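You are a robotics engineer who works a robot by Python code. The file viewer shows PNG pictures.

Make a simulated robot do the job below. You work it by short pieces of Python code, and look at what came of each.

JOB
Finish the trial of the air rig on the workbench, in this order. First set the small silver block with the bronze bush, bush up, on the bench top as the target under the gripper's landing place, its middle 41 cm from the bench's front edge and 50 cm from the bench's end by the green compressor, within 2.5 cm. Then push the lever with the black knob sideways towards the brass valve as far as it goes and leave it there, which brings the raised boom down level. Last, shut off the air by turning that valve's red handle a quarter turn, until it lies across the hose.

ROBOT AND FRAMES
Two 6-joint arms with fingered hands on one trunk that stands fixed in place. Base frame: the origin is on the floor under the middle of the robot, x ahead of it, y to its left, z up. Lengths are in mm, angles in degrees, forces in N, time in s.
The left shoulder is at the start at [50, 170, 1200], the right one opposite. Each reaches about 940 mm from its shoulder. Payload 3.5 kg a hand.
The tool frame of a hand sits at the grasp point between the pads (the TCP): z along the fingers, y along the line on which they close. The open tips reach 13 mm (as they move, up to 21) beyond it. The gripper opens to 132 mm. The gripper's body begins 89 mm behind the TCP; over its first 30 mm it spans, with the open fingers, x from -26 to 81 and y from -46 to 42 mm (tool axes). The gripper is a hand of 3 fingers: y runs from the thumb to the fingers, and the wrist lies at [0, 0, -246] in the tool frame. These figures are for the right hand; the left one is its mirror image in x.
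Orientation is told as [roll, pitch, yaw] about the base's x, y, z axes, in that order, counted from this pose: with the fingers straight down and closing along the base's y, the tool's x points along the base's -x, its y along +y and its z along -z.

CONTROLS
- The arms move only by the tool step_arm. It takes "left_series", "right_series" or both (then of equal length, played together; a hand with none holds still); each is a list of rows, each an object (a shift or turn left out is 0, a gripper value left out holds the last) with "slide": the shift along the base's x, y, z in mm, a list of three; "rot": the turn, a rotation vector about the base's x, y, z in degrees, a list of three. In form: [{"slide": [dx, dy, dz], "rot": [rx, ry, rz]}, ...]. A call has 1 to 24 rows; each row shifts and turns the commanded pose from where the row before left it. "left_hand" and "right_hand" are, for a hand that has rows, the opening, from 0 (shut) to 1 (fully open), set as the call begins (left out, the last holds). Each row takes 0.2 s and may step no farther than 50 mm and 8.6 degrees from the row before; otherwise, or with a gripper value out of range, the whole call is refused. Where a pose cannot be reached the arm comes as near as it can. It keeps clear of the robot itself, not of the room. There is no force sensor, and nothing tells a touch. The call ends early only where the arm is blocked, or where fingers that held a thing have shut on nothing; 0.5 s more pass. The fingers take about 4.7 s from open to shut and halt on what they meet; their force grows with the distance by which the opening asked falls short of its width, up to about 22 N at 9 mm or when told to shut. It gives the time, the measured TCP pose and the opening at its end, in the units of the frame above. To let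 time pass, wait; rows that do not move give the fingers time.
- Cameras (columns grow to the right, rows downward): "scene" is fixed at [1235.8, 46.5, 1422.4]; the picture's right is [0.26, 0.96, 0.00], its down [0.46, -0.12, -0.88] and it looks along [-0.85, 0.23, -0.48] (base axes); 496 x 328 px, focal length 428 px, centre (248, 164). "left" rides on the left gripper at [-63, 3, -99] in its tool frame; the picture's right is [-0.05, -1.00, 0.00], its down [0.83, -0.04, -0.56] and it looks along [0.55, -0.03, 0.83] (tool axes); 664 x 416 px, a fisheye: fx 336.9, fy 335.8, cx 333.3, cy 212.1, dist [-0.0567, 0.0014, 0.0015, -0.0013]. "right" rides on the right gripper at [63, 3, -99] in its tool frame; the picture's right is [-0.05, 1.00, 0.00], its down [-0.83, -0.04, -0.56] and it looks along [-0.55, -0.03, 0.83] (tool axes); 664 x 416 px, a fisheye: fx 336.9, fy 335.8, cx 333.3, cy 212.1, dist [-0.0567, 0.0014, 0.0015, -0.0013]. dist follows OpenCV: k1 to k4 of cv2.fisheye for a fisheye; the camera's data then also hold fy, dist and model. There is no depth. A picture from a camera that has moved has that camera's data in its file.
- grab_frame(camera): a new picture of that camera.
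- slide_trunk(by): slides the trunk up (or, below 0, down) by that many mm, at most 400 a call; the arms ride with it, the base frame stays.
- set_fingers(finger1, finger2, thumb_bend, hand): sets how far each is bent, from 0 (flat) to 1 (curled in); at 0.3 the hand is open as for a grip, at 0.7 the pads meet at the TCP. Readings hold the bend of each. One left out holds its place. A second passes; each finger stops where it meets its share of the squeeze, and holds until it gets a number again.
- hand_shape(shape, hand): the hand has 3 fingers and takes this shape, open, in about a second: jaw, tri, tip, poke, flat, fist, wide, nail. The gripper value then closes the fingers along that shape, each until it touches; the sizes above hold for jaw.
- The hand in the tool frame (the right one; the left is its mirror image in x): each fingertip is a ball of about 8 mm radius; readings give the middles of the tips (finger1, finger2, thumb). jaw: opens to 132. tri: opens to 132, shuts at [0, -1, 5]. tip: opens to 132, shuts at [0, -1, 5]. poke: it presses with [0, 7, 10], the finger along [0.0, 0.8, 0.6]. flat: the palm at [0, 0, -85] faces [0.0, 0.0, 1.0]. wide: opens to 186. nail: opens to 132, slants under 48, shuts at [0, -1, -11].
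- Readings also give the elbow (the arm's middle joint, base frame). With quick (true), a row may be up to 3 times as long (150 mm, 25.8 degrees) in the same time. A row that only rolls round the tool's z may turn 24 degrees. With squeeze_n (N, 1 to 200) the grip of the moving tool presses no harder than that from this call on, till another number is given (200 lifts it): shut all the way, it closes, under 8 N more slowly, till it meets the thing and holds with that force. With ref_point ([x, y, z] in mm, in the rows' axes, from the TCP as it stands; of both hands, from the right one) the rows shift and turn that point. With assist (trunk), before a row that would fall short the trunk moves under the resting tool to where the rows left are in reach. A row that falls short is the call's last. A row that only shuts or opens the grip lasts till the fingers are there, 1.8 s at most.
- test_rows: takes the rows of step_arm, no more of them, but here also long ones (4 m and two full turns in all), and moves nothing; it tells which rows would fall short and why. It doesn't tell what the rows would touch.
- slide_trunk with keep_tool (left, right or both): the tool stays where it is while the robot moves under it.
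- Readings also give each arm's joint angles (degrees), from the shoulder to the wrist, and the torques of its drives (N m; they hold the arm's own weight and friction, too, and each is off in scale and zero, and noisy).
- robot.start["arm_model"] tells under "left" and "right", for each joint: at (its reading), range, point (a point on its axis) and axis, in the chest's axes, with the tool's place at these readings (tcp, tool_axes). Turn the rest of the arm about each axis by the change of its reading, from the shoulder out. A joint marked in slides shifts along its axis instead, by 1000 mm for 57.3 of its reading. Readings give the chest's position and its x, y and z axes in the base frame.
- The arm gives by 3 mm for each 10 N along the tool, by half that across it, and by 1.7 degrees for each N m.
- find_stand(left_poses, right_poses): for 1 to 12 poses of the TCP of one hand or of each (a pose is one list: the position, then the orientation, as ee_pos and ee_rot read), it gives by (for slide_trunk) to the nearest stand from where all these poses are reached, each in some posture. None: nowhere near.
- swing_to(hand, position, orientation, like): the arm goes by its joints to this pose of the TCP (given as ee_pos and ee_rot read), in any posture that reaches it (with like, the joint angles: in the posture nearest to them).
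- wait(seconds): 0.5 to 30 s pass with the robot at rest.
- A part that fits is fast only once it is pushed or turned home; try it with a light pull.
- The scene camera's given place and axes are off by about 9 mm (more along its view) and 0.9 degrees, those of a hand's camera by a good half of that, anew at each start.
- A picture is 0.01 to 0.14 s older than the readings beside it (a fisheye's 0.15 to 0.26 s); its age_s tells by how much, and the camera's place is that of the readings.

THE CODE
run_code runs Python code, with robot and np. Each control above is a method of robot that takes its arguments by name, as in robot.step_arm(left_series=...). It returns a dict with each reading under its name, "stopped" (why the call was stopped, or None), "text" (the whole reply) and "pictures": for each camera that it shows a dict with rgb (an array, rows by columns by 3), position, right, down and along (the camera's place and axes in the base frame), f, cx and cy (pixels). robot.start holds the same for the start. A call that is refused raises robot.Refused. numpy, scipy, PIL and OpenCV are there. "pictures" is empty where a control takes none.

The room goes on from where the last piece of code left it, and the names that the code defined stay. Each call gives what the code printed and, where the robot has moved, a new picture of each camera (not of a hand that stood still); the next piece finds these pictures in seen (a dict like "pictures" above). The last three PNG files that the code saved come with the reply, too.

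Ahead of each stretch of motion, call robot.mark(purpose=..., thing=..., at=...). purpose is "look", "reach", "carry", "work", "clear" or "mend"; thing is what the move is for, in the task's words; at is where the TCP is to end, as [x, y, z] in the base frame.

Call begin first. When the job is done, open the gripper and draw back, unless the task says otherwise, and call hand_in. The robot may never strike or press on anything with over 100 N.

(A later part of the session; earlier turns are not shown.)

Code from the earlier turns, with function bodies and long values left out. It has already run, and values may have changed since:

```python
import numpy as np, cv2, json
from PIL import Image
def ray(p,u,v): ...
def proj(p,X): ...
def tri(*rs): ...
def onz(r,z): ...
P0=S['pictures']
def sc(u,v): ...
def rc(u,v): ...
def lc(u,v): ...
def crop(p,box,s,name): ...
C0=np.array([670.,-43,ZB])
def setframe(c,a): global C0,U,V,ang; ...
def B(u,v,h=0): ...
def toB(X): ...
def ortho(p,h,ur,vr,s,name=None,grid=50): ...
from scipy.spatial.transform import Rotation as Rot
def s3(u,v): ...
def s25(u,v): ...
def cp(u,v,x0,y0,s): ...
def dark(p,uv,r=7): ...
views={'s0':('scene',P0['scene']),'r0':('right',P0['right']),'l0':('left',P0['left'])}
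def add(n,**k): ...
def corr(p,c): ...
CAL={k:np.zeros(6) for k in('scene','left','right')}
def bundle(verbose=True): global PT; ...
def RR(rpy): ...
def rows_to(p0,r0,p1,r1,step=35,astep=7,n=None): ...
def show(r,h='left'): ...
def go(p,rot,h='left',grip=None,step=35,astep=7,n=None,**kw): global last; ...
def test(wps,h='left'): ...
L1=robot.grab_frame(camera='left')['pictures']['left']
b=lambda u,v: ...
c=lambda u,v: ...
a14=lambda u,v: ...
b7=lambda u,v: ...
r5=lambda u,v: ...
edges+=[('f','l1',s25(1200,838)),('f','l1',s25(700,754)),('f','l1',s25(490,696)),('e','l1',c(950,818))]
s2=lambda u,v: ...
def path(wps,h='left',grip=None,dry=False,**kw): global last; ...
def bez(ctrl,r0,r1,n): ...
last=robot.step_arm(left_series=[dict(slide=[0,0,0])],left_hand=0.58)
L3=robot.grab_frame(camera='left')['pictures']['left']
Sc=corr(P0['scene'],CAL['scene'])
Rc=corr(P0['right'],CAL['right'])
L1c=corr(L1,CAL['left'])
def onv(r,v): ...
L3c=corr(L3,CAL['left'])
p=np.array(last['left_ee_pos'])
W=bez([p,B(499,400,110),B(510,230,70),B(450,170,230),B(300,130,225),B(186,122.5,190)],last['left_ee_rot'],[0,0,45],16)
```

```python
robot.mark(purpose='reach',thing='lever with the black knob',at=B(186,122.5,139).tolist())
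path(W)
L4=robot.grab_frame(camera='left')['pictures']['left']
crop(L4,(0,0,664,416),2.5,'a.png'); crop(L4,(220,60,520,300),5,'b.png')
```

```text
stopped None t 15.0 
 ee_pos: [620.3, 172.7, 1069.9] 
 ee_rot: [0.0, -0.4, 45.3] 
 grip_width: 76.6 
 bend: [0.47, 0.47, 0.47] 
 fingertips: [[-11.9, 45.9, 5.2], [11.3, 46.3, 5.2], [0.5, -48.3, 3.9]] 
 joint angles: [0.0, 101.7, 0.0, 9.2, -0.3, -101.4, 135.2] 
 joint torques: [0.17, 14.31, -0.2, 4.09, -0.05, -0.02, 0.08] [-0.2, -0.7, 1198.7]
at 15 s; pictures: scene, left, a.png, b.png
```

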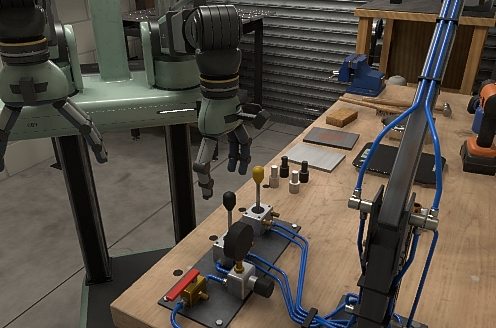

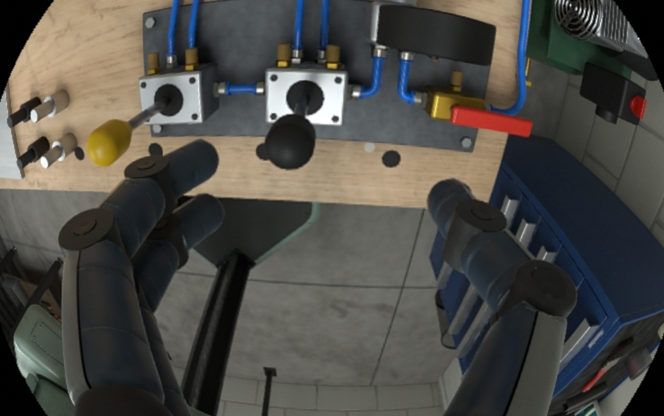

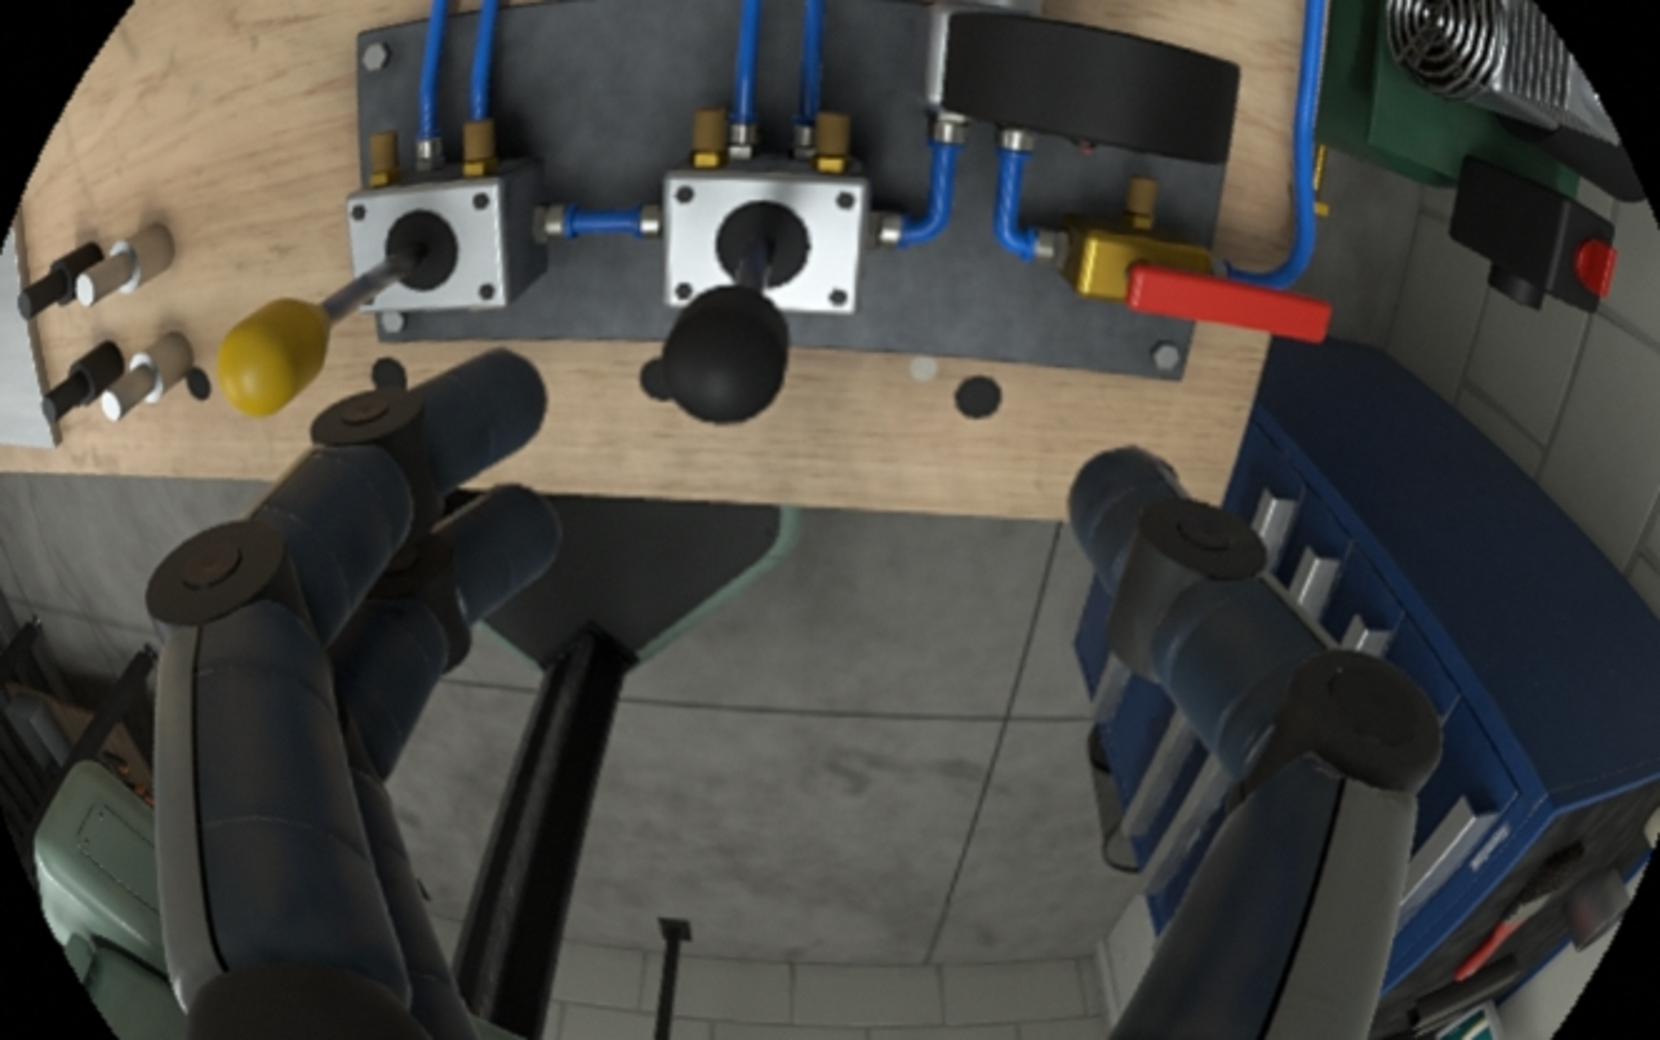

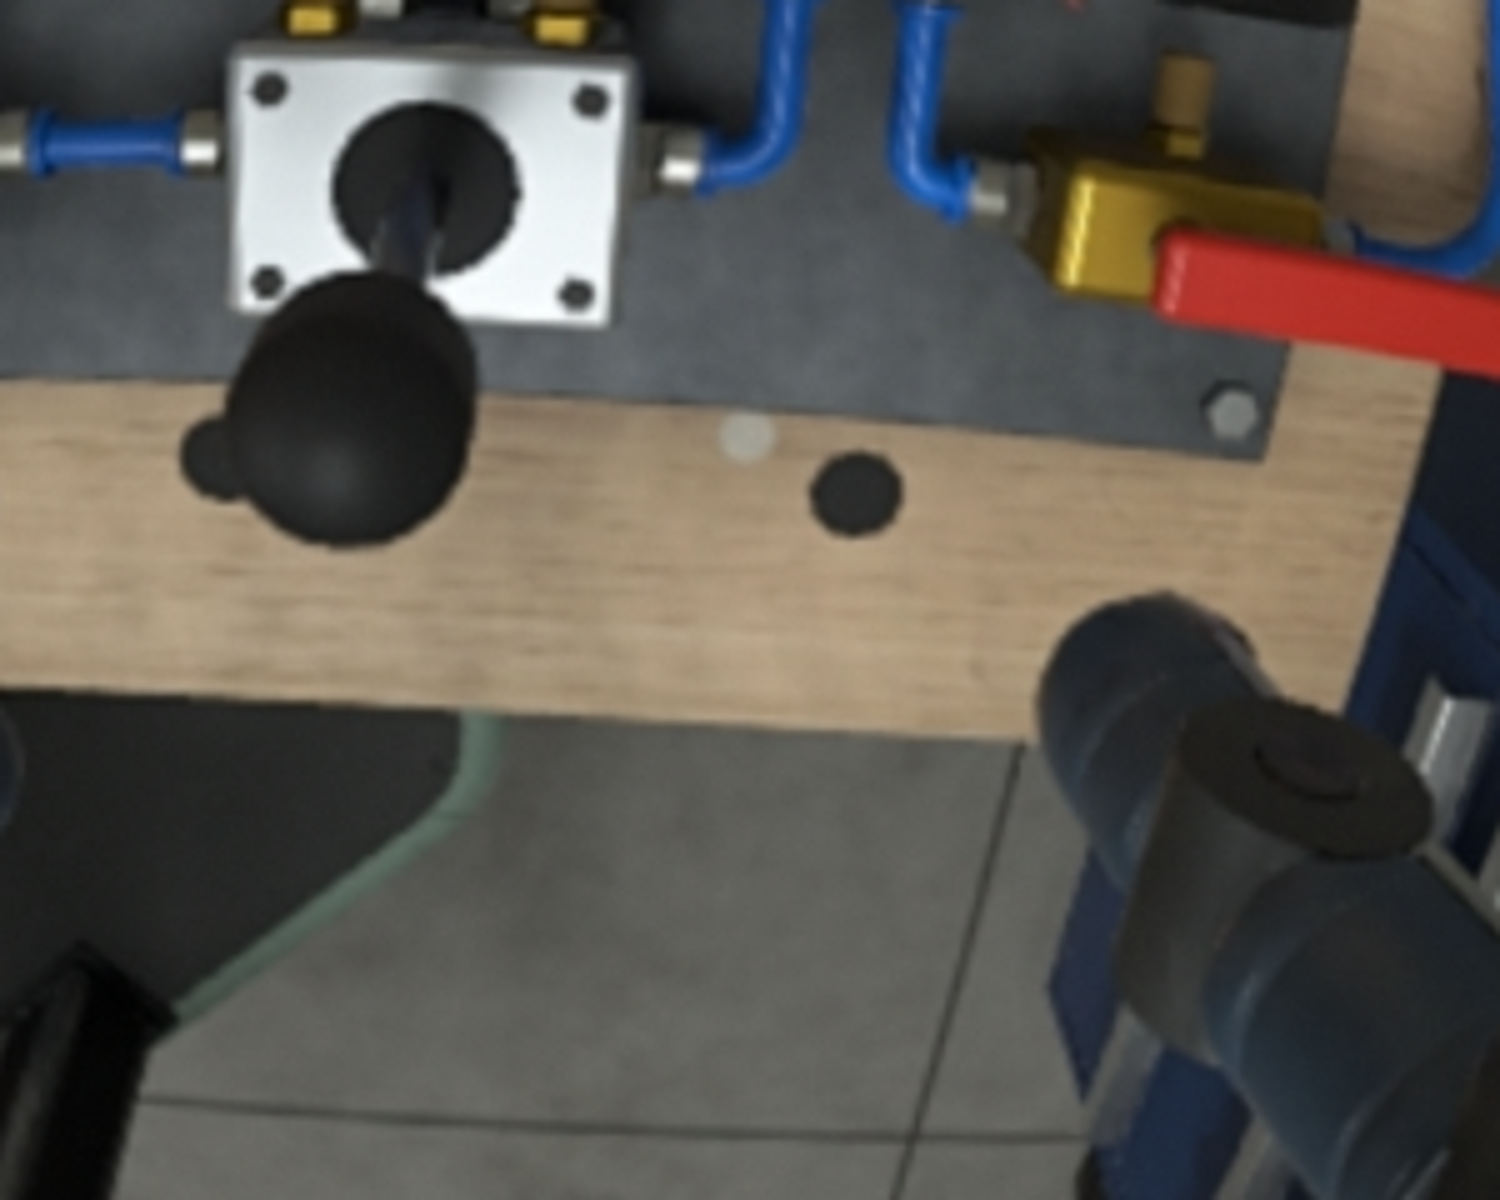

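```python
views['l4']=('left',L4); d5=lambda u,v:cp(u,v,220,60,5)
add('h1',l4=d5(856,493));add('bolt',l4=d5(1233,414));add('pc',l4=d5(1264,462));add('bolt3',l4=s25(374,57));add('bolt4',l4=s25(392,322))
add('bs1',l4=d5(576,294));add('bs2',l4=d5(591,100),r0=r5(684,653));add('bs3',l4=d5(268,89),r0=r5(797,539));add('bs4',l4=d5(267,283),r0=r5(751,442))
add('ys1',l4=s25(487,291));add('ys2',l4=s25(481,202));add('ys3',l4=s25(358,213));add('bbase',l4=d5(427,188));add('knob',l4=d5(349,425))
add('pin',l4=s25(112,405));add('pin2',l4=s25(85,290))
add('e_f',l4=s25(1324,342),s0=b7(113,990),r0=r5(168,1045));add('e_b',l4=s25(1333,303),s0=b7(157,1012),r0=r5(205,1082))
add('p_f',l4=s25(1135,307),s0=b7(303,793));add('p_b',l4=s25(1141,265),s0=b7(346,808))
edges+=[('f','l4',d5(1000,741)),('f','l4',d5(550,714)),('f','l4',s25(100,475)),('e','l4',d5(1430,410)),('e','l4',d5(1348,690)),('e','l4',s25(1328,60))]
bundle(False)
for n in ('knob','bbase','e_f','e_b','p_f','p_b','bs1','bs2','bs3','bs4'): print(n,PT[n],toB(PT[n]))
print('block',toB(onz(ray(corr(L3,CAL['left']),*s2(663,484)),PT['bush'][2])))
L4c=corr(L4,CAL['left'])
print('gauge face',[toB(onz(ray(L4c,*s25(*uv)),C0[2]+h)) for uv,h in (((1150,153),146),((945,108),118),((1228,160),135))])
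print('valve top',[toB(onz(ray(L4c,*d5(*uv)),C0[2]+40)) for uv in ((1075,168),(1060,295),(1325,205))])
print('tcp',toB(last['left_ee_pos']))
fr=[robot.grab_frame(camera='right')['pictures']['right'] for _ in range(6)]
Rm=corr(fr[0],CAL['right']); Rm['rgb']=np.mean([f['rgb'] for f in fr],0).astype(np.uint8)
def front(p,v,ur,hr,s,name):
    uu,hh=np.meshgrid(np.arange(ur[1],ur[0],-1/s),np.arange(hr[1],hr[0],-1/s))
    X=C0+uu[...,None]*U+v*V+hh[...,None]*np.array([0,0,1.])
    m=proj(p,X.reshape(-1,3)).reshape(uu.shape+(2,)).astype(np.float32)
    Image.fromarray(cv2.remap(p['rgb'],m[...,0],m[...,1],cv2.INTER_LANCZOS4)).save(name)
front(Rm,104,(30,250),(-10,70),7,'a.png')
```

```text
cost 68.61675338305182 158 {'scene': array([  1.8,  -3. , -10.4,   0.7,   0. ,   0.6]), 'left': array([ 3. ,  0.8,  1.3, -0.7,  0.3, -0.4]), 'right': array([ 3.7, -2.7, -0.8, -0.1,  0. , -0.3])} bench [664.7 -43.2 880.5 135.2 119.8  53.9 119.7] sd [0.9 1.1 2.6 0.1 1.  0.7 0.2]
res h5 l1 [-0.7 -1.5]
res blk2 l1 [1.7 0.6]
res knob l1 [-0.3  1.6]
knob [ 608.1  183.3 1019.5] [199.8 120.8 139. ]
bbase [608.9 183.5 931.3] [199.4 121.4  50.8]
e_f [733.1  50.1 940. ] [ 17.2 114.4  59.5]
e_b [742.8  60.4 940.4] [ 17.6 128.5  59.9]
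p_f [682.5 101.9 941.4] [ 89.6 115.4  60.9]
p_b [691.3 111.6 941.4] [ 90.2 128.6  61. ]
bs1 [614.1 156.8 931.4] [176.8 106.2  51. ]
bs2 [635.3 177.9 931.4] [176.7 136.1  50.9]
bs3 [602.8 210.3 931.5] [222.6 136.2  51. ]
bs4 [581.6 189.  931.4] [222.6 106.1  50.9]
block [497.4 407.9  45. ]
gauge face [array([127. , 170.3, 146. ]), array([160.2, 170.7, 118. ]), array([105.7, 171.5, 135. ])]
valve top [array([101.5, 131.3,  40. ]), array([100.5, 110. ,  40. ]), array([ 57.2, 132.4,  40. ])]
tcp [183.7 121.8 189.4]
at 15 s; pictures: a.png
```

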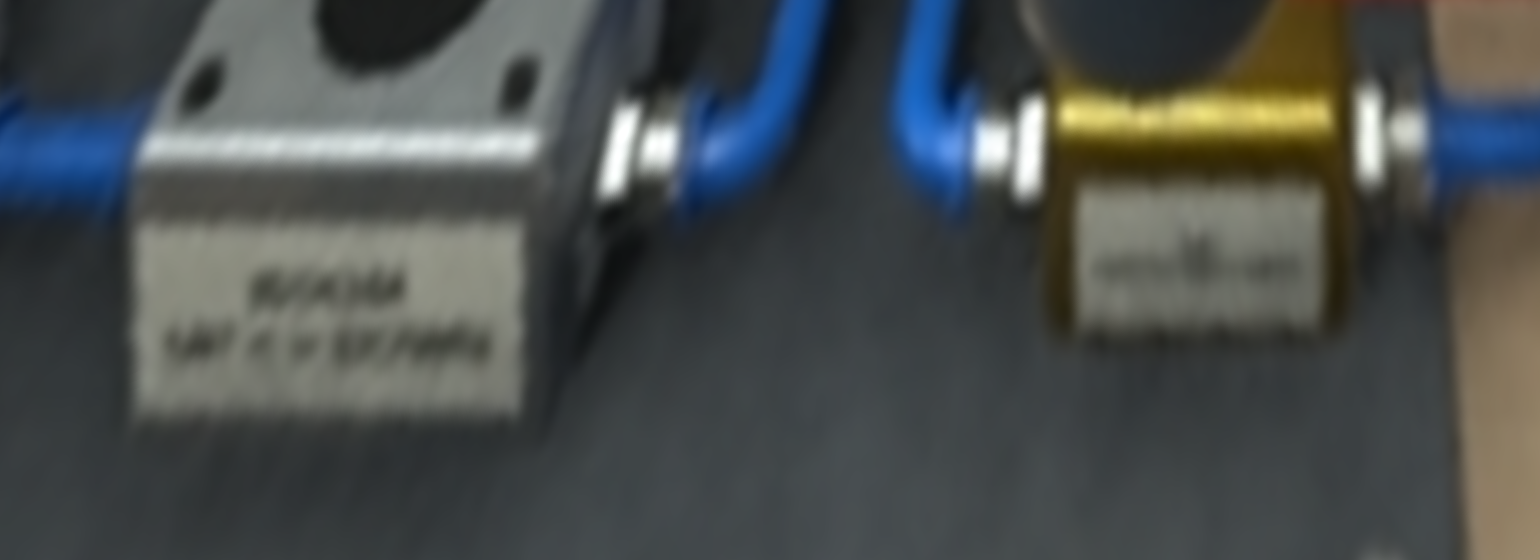

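```python
R45=[0,0,45.2]
go(B(179,121.3,138),R45,n=4)
robot.mark(purpose='work',thing='lever with the black knob',at=B(132,121.3,131).tolist())
path([(B(u,121.3,h),R45) for u,h in ((173,138),(166,138),(159,137.5),(152,136.5),(146,135.5),(140,134),(136,133))])
print(toB(last['left_ee_pos']))
L5=robot.grab_frame(camera='left')['pictures']['left'];R5=robot.grab_frame(camera='right')['pictures']['right'];S5=robot.grab_frame(camera='scene')['pictures']['scene']
crop(L5,(0,0,664,416),2,'a.png'); crop(R5,(430,0,664,260),4,'b.png'); crop(S5,(0,0,496,328),3,'c.png')
```

```text
stopped None t 16.3 
 ee_pos: [622.1, 168.9, 1020.0] 
 ee_rot: [0.2, 0.3, 45.3] 
 grip_width: 76.6 
 bend: [0.47, 0.47, 0.47] 
 fingertips: [[-11.9, 45.9, 5.2], [11.3, 46.3, 5.2], [0.5, -48.3, 3.9]] 
 joint angles: [-0.1, 96.6, 0.0, 9.0, 0.0, -97.0, 135.4] 
 joint torques: [0.17, 13.57, -0.23, 2.54, -0.06, 0.04, 0.08] [-0.2, -0.7, 1198.7]
stopped None t 18.2 
 ee_pos: [653.7, 138.3, 1013.7] 
 ee_rot: [-0.2, 0.2, 45.4] 
 grip_width: 77.3 
 bend: [0.47, 0.47, 0.47] 
 fingertips: [[-11.9, 45.9, 5.2], [11.3, 46.3, 5.2], [0.5, -48.3, 3.9]] 
 joint angles: [-2.9, 95.8, 0.0, 10.7, 0.2, -95.7, 138.2] 
 joint torques: [-0.41, 14.18, -0.23, 2.02, -0.06, 0.07, 0.13] [-0.2, -0.7, 1198.7]
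[135.7 121.  133.2]
at 18 s; pictures: scene, left, a.png, b.png, c.png
```

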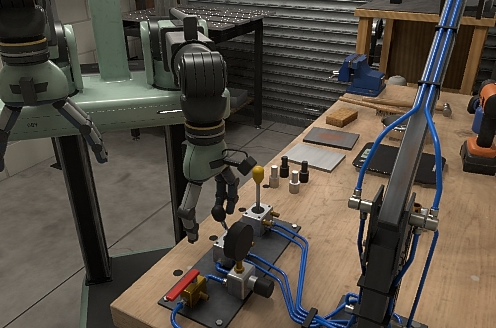

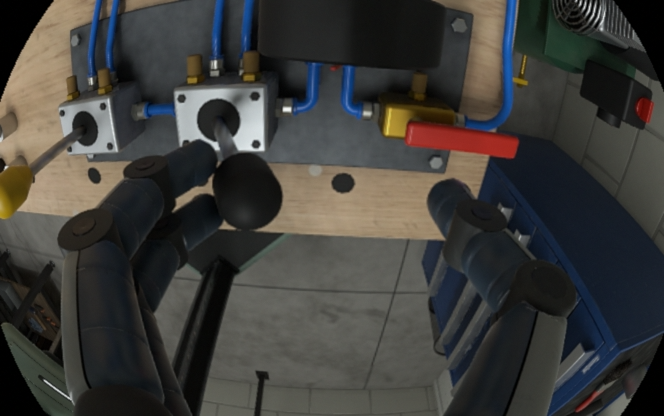

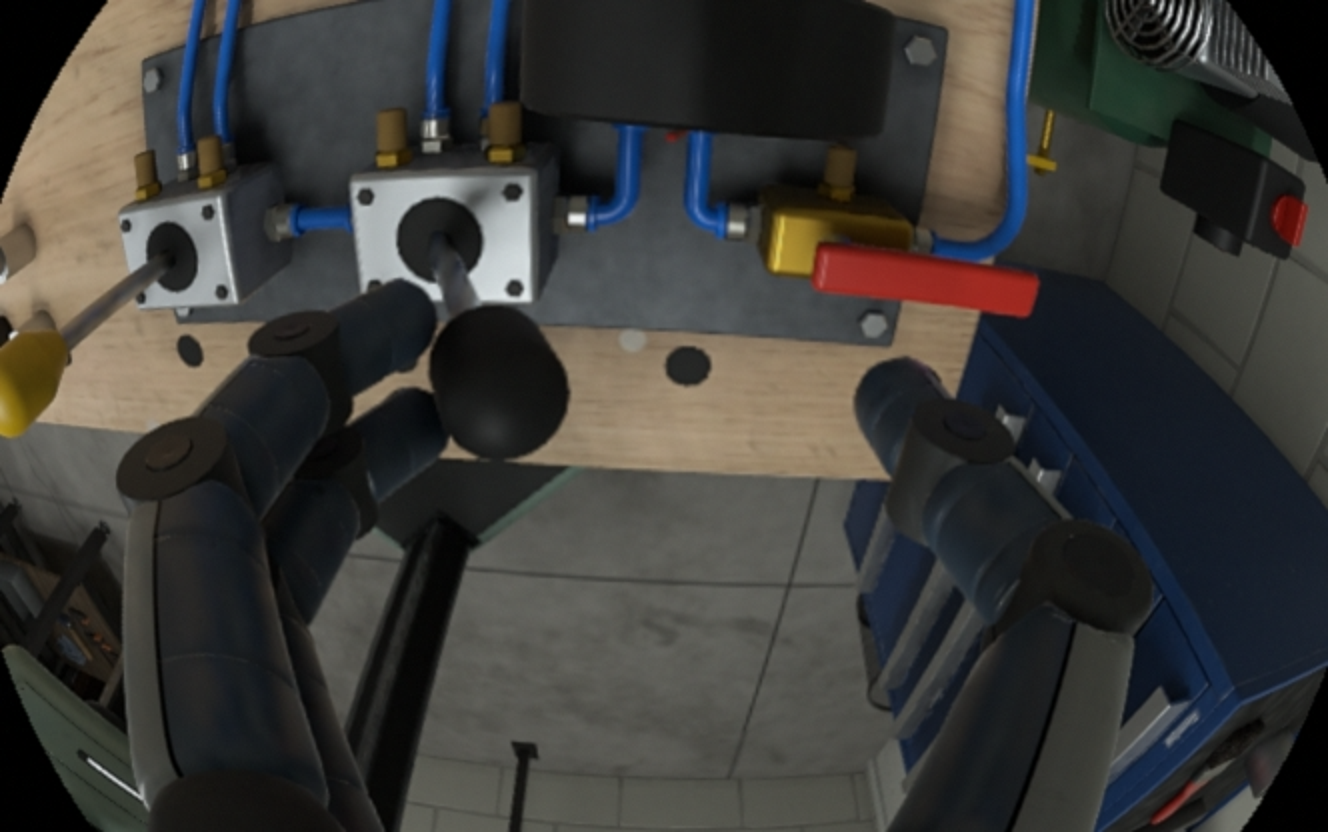

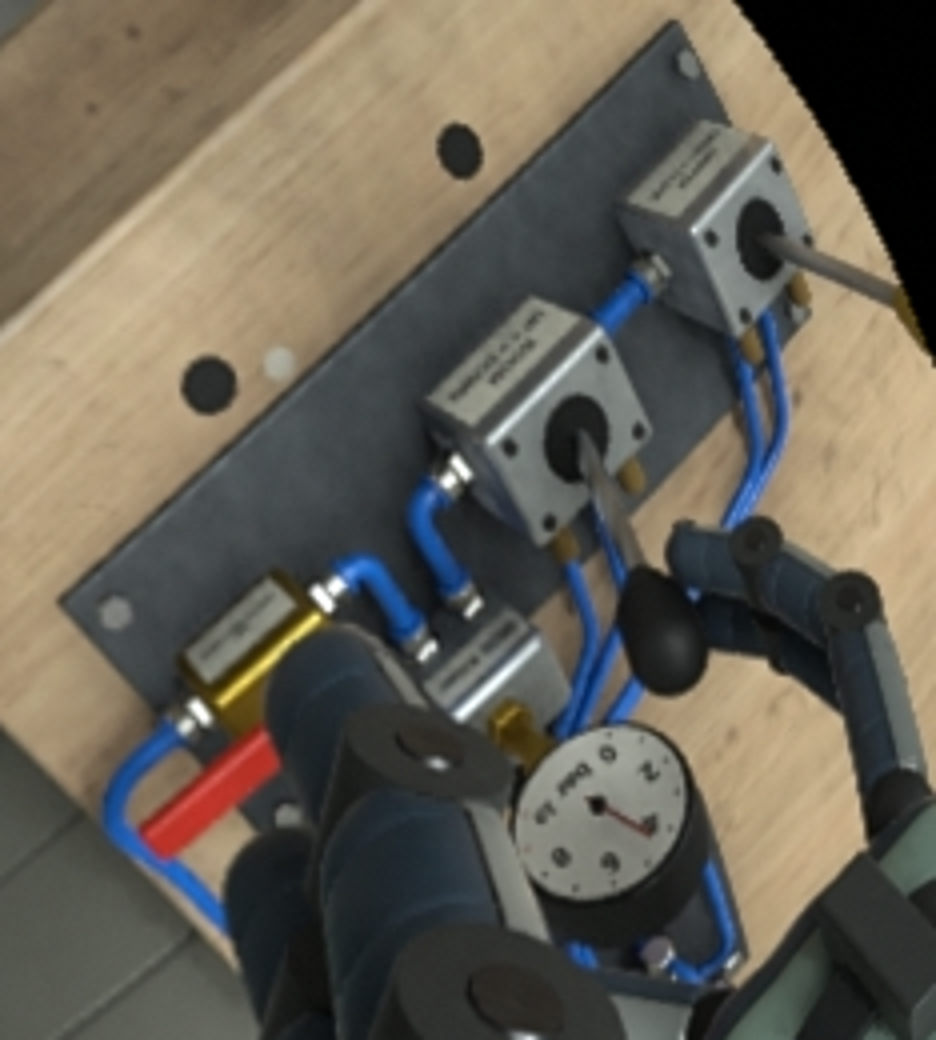

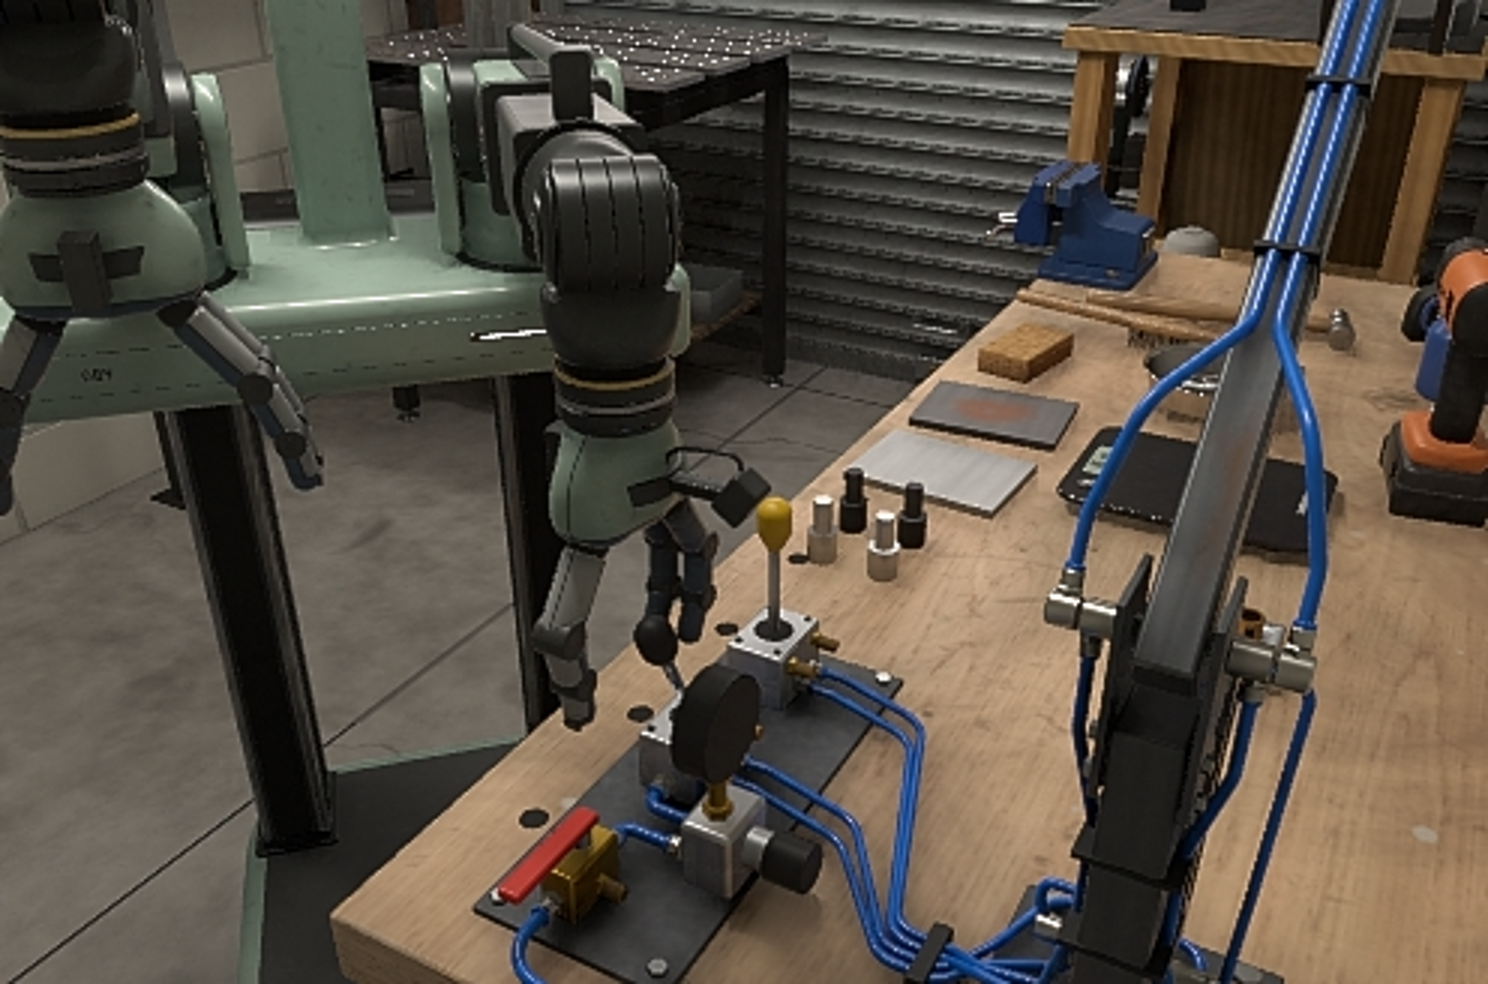

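```python
r4=lambda u,v:cp(u,v,430,0,4)
k,e=tri(ray(corr(L5,CAL['left']),*s2(502,390)),ray(corr(R5,CAL['right']),*r4(667,650)),ray(corr(S5,CAL['scene']),*s3(654,635)));print(toB(k),e)
path([(B(u,121.3,h),R45) for u,h in ((132.5,131.5),(129.5,130))])
print(toB(last['left_ee_pos']))
L6=robot.grab_frame(camera='left')['pictures']['left'];R6=robot.grab_frame(camera='right')['pictures']['right'];S6=robot.grab_frame(camera='scene')['pictures']['scene']
crop(L6,(0,0,664,416),2,'a.png'); crop(R6,(430,0,664,260),4,'b.png'); crop(S6,(0,0,496,328),3,'c.png')
```

```text
[161.7 123.  134.8] [0.7, 1.0, 0.8]
stopped None t 21.4 
 ee_pos: [656.4, 136.0, 1012.0] 
 ee_rot: [0.2, -0.3, 44.7] 
 grip_width: 79.6 
 bend: [0.46, 0.46, 0.46] 
 fingertips: [[-11.7, 48.6, 4.6], [12.2, 48.2, 5.1], [0.5, -48.3, 3.9]] 
 joint angles: [-3.4, 95.4, 0.0, 10.9, -0.3, -95.4, 138.2] 
 joint torques: [-1.24, 14.22, -0.24, 4.27, 0.37, 0.55, 0.06] [-0.5, -0.5, 1198.8]
[132.2 121.2 131.5]
at 22 s; pictures: scene, left, a.png, b.png, c.png
```

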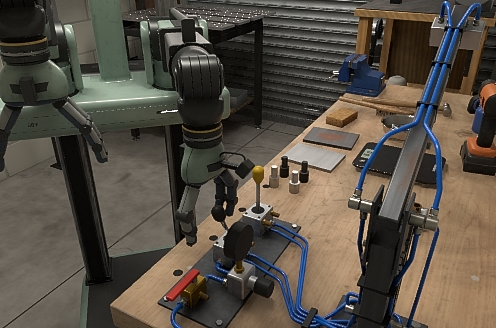

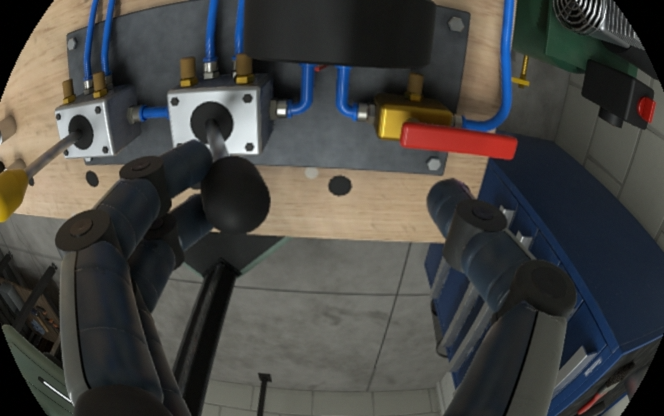

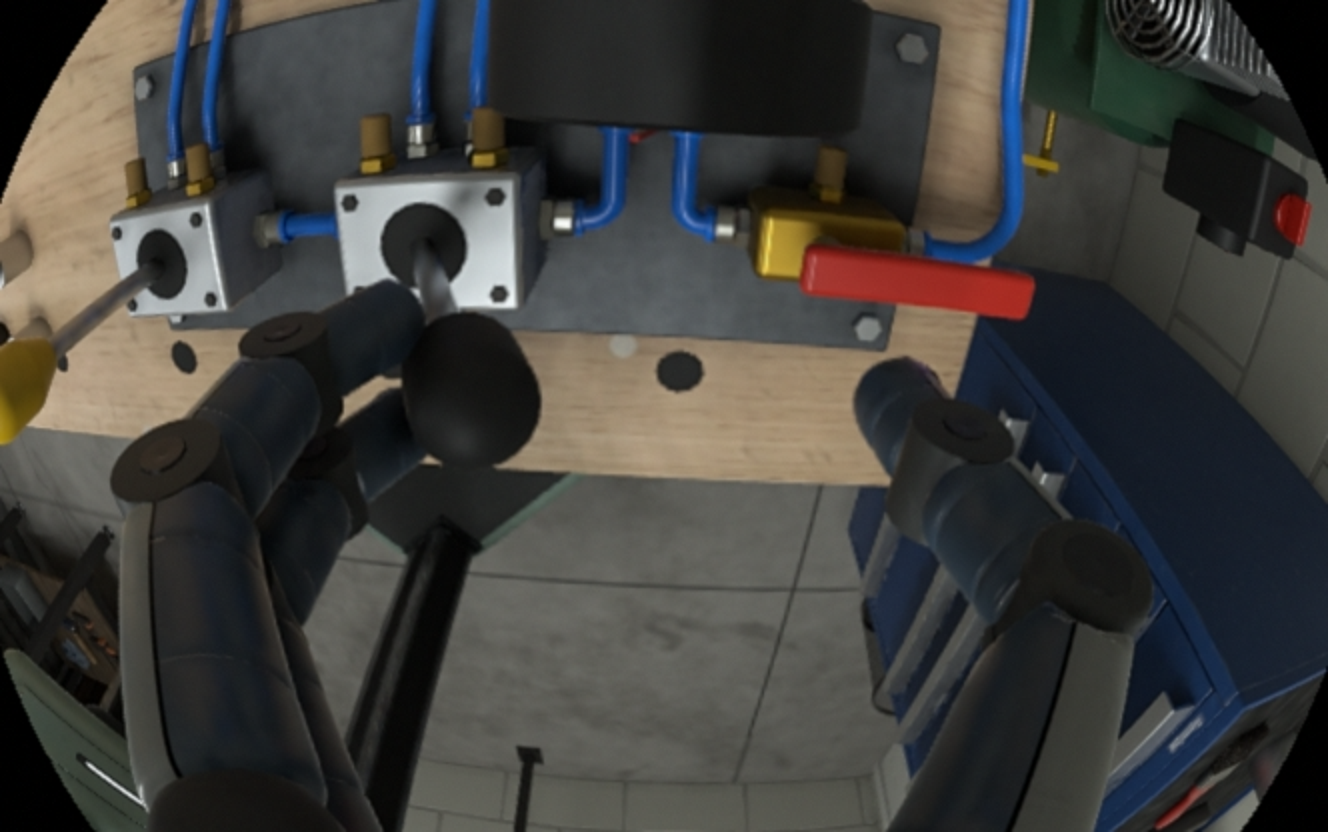

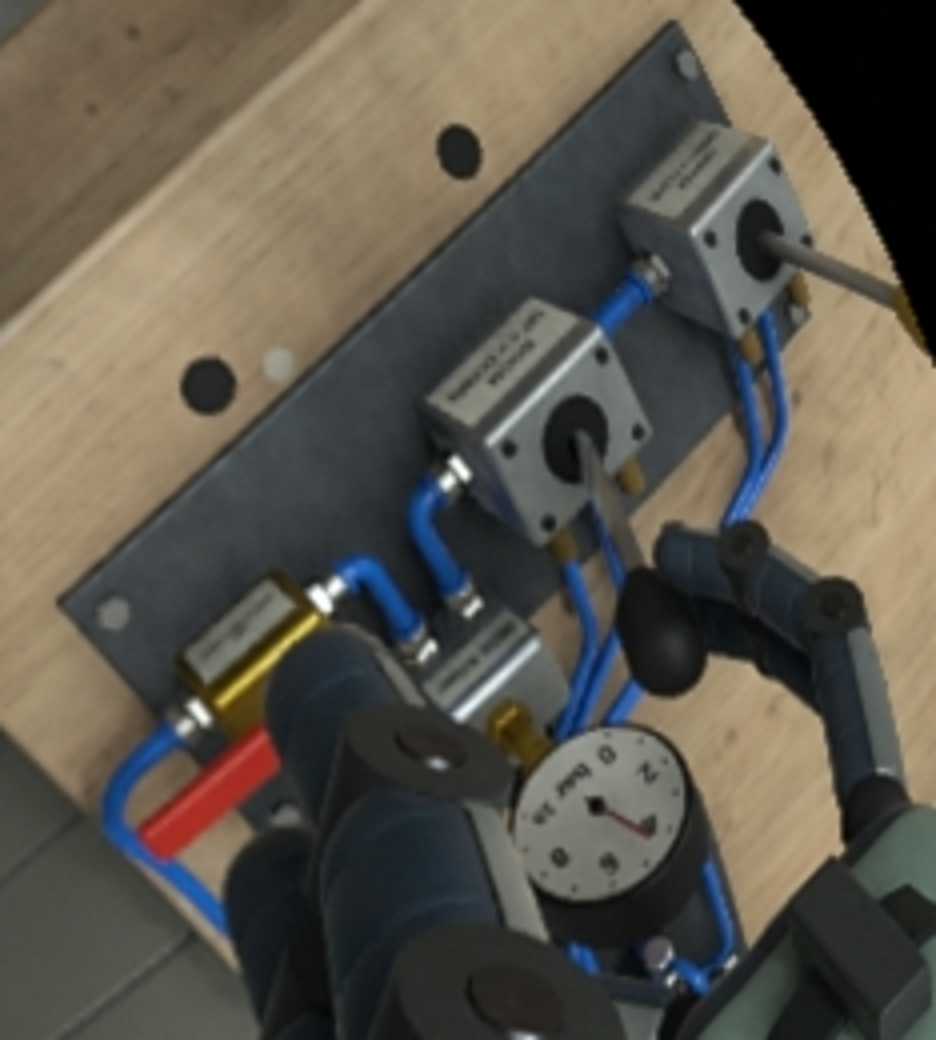

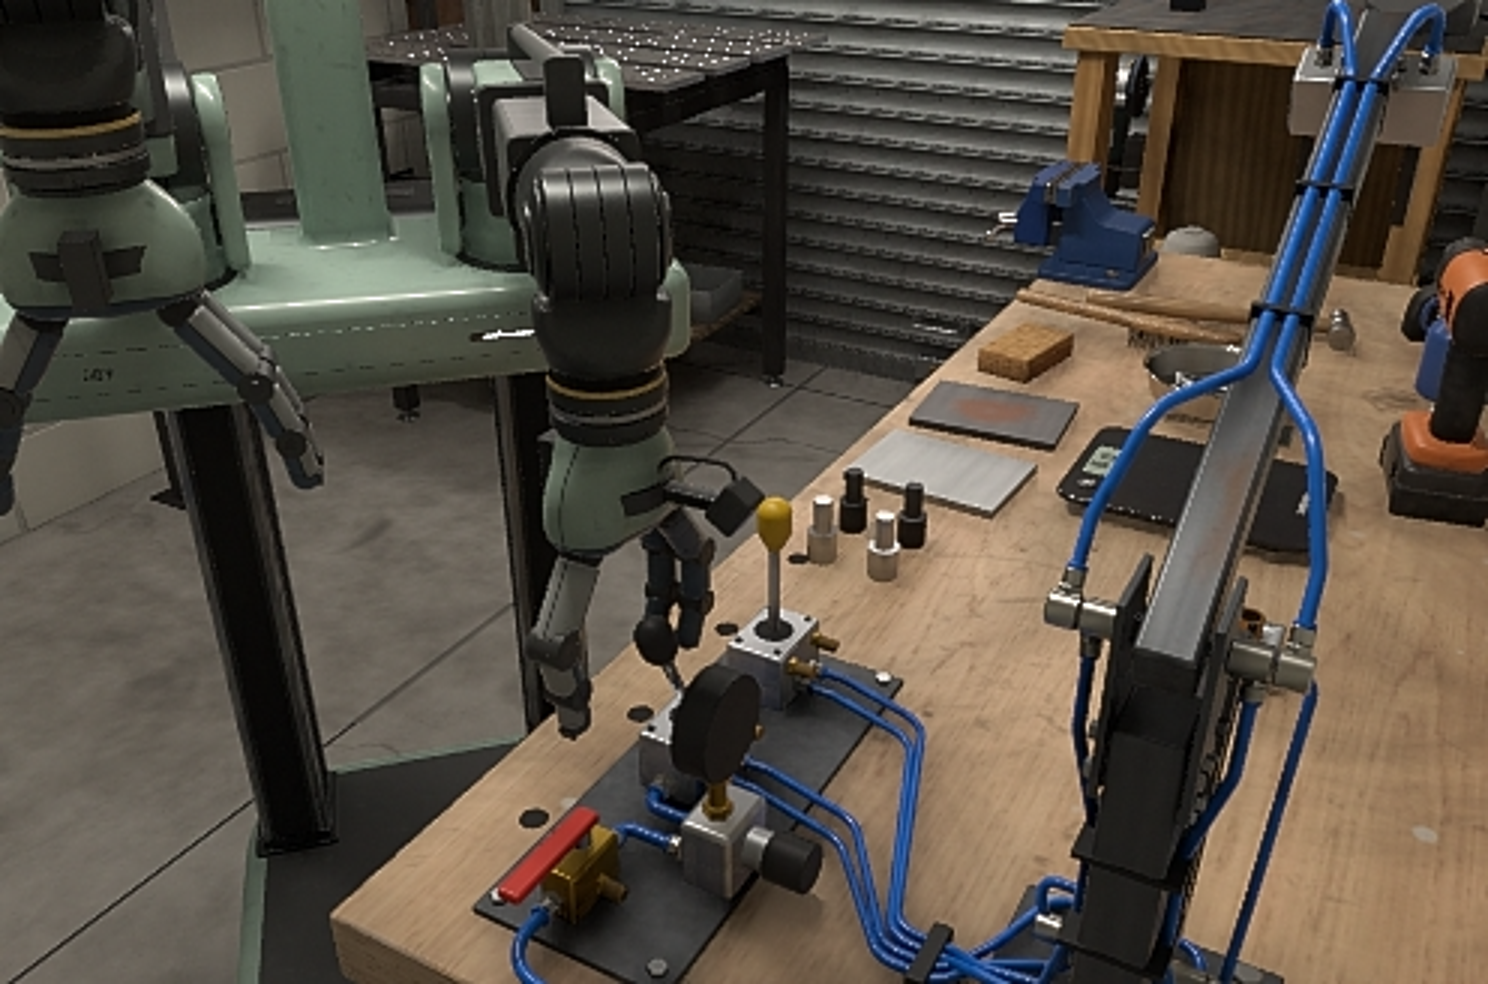

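```python
p=np.array(last['left_ee_pos']); RV=[0,0,-44.8]
W=[(B(139,121.3,135),R45),(B(145,121.3,148),R45),(B(144,121.3,166),[0,0,42]),(B(136,121.3,179),[0,0,35])]
for (u,h),y in zip([(124,185),(110,187),(96,187),(83,185),(71,182),(60,177),(51,170),(45,161),(40,151),(38,142)],np.linspace(35,-44.8,11)[1:]): W.append((B(u,121.4,h),[0,0,y]))
PV=B(79.5,121.5,63)
def arc(a,r=42): 
    t=np.radians(a); return (PV-r*np.cos(t)*U-r*np.sin(t)*V,[0,0,-44.8-a])
test([W[3],W[-1],arc(0),arc(30),arc(60),arc(92)])
robot.mark(purpose='reach',thing="brass valve's red handle",at=arc(0)[0].tolist())
path(W)
L7=robot.grab_frame(camera='left')['pictures']['left'];R7=robot.grab_frame(camera='right')['pictures']['right']
crop(L7,(0,0,664,416),2.5,'a.png'); crop(R7,(430,0,664,260),4,'b.png')
```

```text
every row is in reach
left fingertips at the last pose, as now bent (base frame): [[688.0, 27.0, 936.0], [705.0, 43.0, 936.0], [631.0, 104.0, 937.0]]
stopped None t 26.9 
 ee_pos: [724.0, 69.1, 1020.1] 
 ee_rot: [0.0, 0.1, -44.7] 
 grip_width: 76.3 
 bend: [0.47, 0.47, 0.47] 
 fingertips: [[-11.2, 46.3, 4.8], [12.1, 46.7, 4.4], [0.5, -48.3, 3.9]] 
 joint angles: [-8.5, 95.6, 0.0, 15.2, -0.1, -95.7, 53.8] 
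 joint torques: [0.44, 17.24, -0.35, 2.26, -0.03, -0.02, 0.07] [-0.1, -0.8, 1198.7]
at 27 s; pictures: scene, left, a.png, b.png
```

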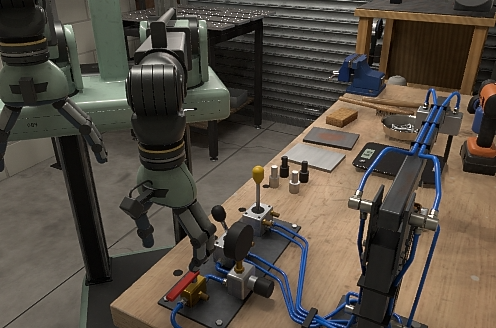

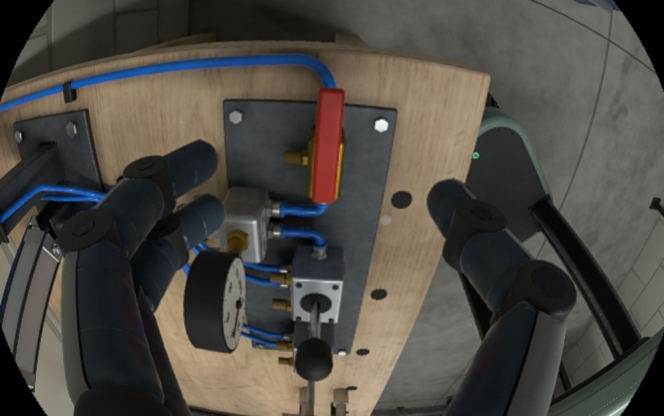

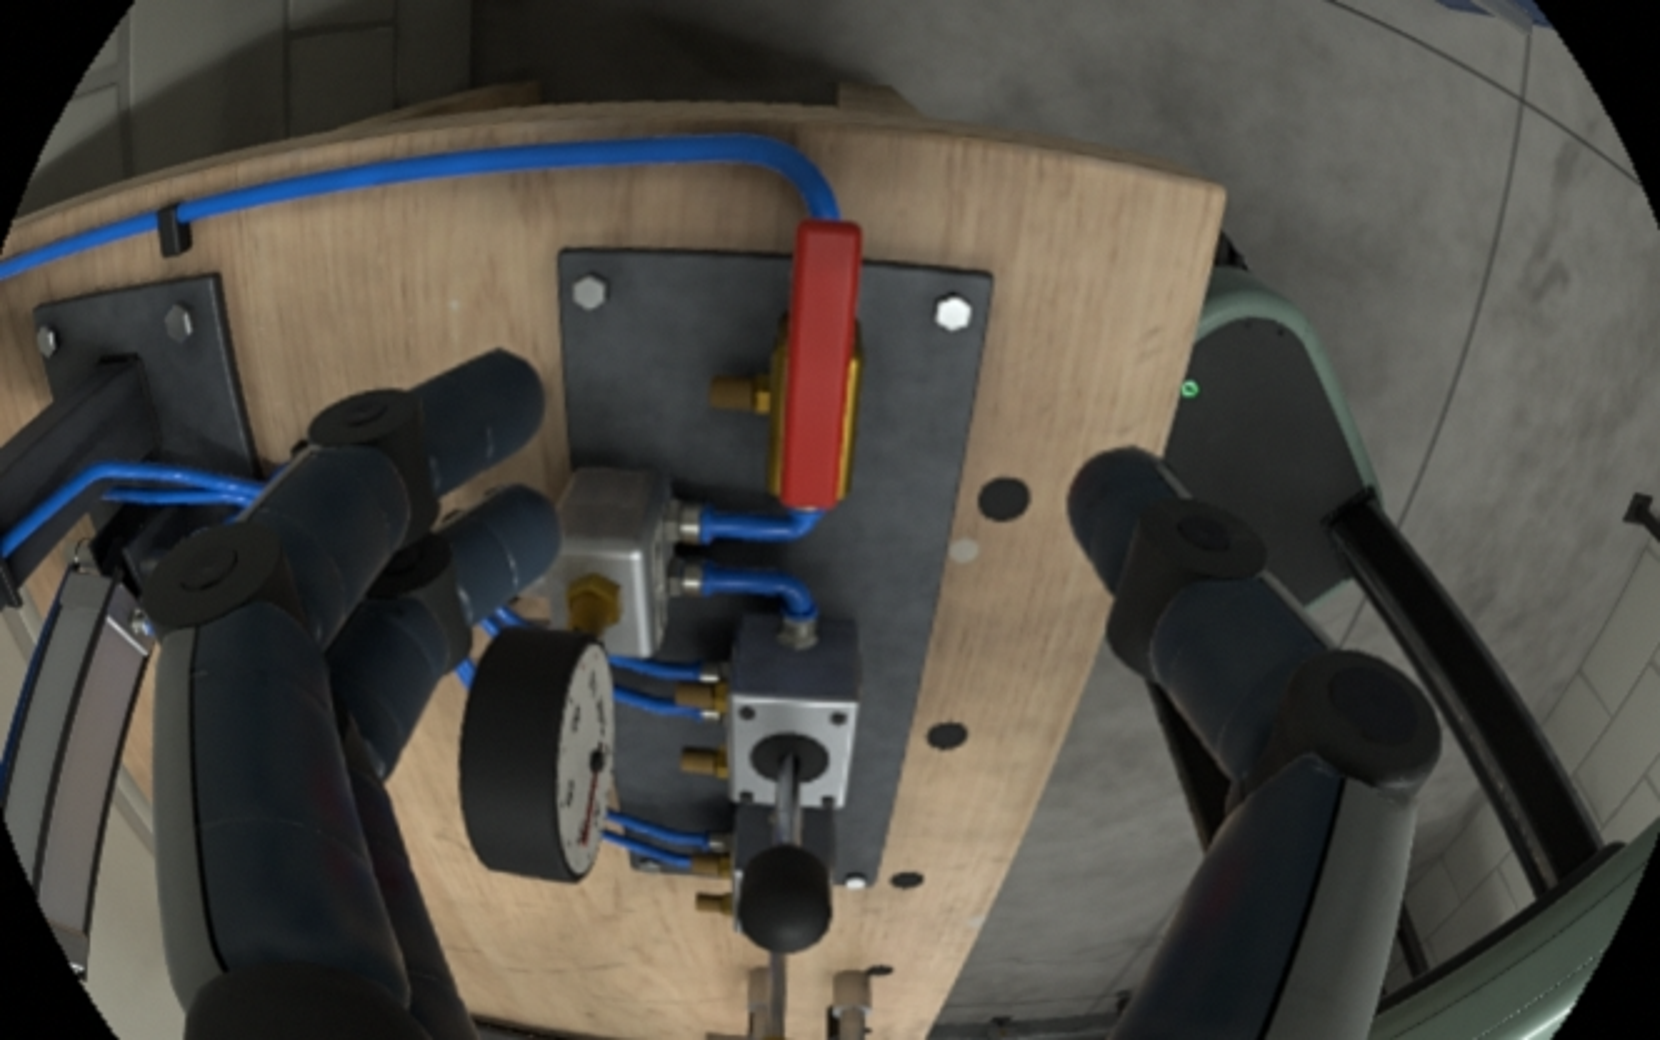

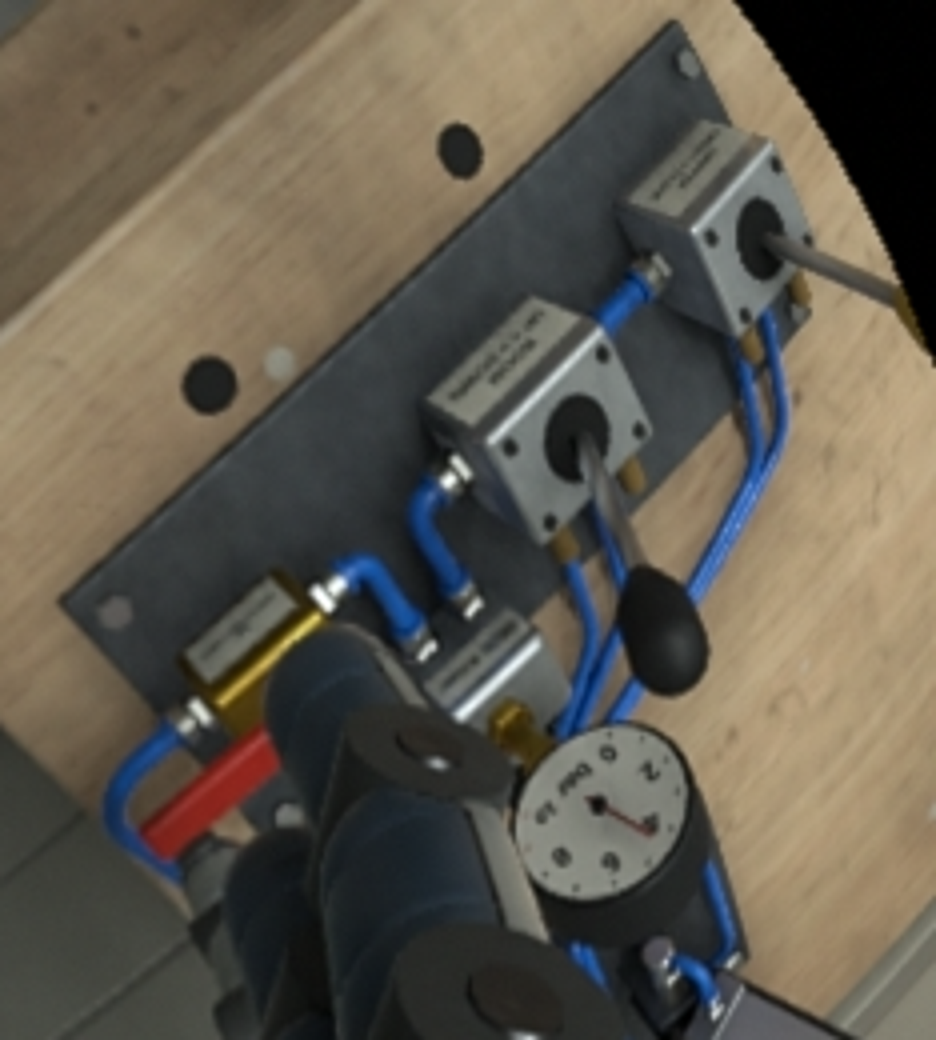

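```python
views['l7']=('left',L7);views['l5']=('left',L5)
add('h1',l7=s25(1004,499),l5=s2(688,365));add('h2',l7=s25(947,736));add('h3',l7=s25(906,880),l5=s2(190,351));add('bolt',l7=s25(953,313),l5=s2(875,325));add('bolt2',l7=s25(588,293),l5=s2(922,51));add('corner',l7=s25(1226,192))
add('bs1',l7=s25(838,718),l5=s2(515,288));add('bs2',l7=s25(747,713),l5=s2(513,191))
add('e_f',l7=s25(861,226),l5=s2(1030,317));add('e_b',l7=s25(799,225),l5=s2(1041,274));add('p_f',l7=s25(835,509),l5=s2(819,291));add('p_b',l7=s25(781,506),l5=s2(824,243))
bundle(False)
for n in ('e_f','e_b','p_f','p_b'): print(n,PT[n],toB(PT[n]))
print('block',toB(onz(ray(corr(L3,CAL['left']),*s2(663,484)),PT['bush'][2])))
L5c=corr(L5,CAL['left']);L7c=corr(L7,CAL['left'])
print('muffler',toB(tri(ray(L5c,*s2(843,150)),ray(L7c,*s25(711,393)),ray(corr(P0['scene'],CAL['scene']),*b7(402,1002)))[0]))
print('stem',toB(onv(ray(corr(P0['scene'],CAL['scene']),*b7(311,880)),121.5)))
a=robot.grab_frame(camera='scene'); last=robot.wait(seconds=4); b_=robot.grab_frame(camera='scene')
print(a.get('time_s'),b_.get('time_s'))
im=np.hstack([x['pictures']['scene']['rgb'][:,320:] for x in (a,b_)]); Image.fromarray(cv2.resize(im,None,fx=4,fy=4,interpolation=cv2.INTER_CUBIC)).save('a.png')
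```

```text
cost 117.61930120948976 202 {'scene': array([ 1.1, -0.4, -9.2,  0.9,  0.2,  0.5]), 'left': array([ 3.4,  0.3, -0.6, -0.7,  0.3, -0.5]), 'right': array([ 4.8, -1.9,  0.7, -0. ,  0.2, -0.1])} bench [665.6 -40.9 882.1 135.2 118.9  54.6 119.6] sd [0.8 0.8 2.5 0.1 1.  0.6 0.2]
res corner l1 [-1.4  0.1]
res h5 l1 [-0.4 -1.8]
res blk2 l1 [1.9 0.6]
res knob l1 [-0.6  1.9]
res h3 l7 [ 2.8 -0.1]
res h3 l5 [-1.4 -0.3]
res corner l7 [ 0.4 -1.5]
res bs1 l7 [1.5 0.5]
res e_b l7 [-1.8 -0.3]
res e_b l5 [-0.3  1.7]
e_f [734.   51.  940.6] [ 16.2 113.5  58.6]
e_b [743.5  61.3 940.5] [ 16.6 127.5  58.5]
p_f [683.3 102.4 941.8] [ 88.4 114.3  59.7]
p_b [692.5 112.5 941. ] [ 88.9 127.9  58.9]
block [495.7 407.6  44.7]
muffler [ 76.5 149.4  20.2]
stem [ 80.6 121.5  42.2]
None None
at 31 s; pictures: scene, a.png
```

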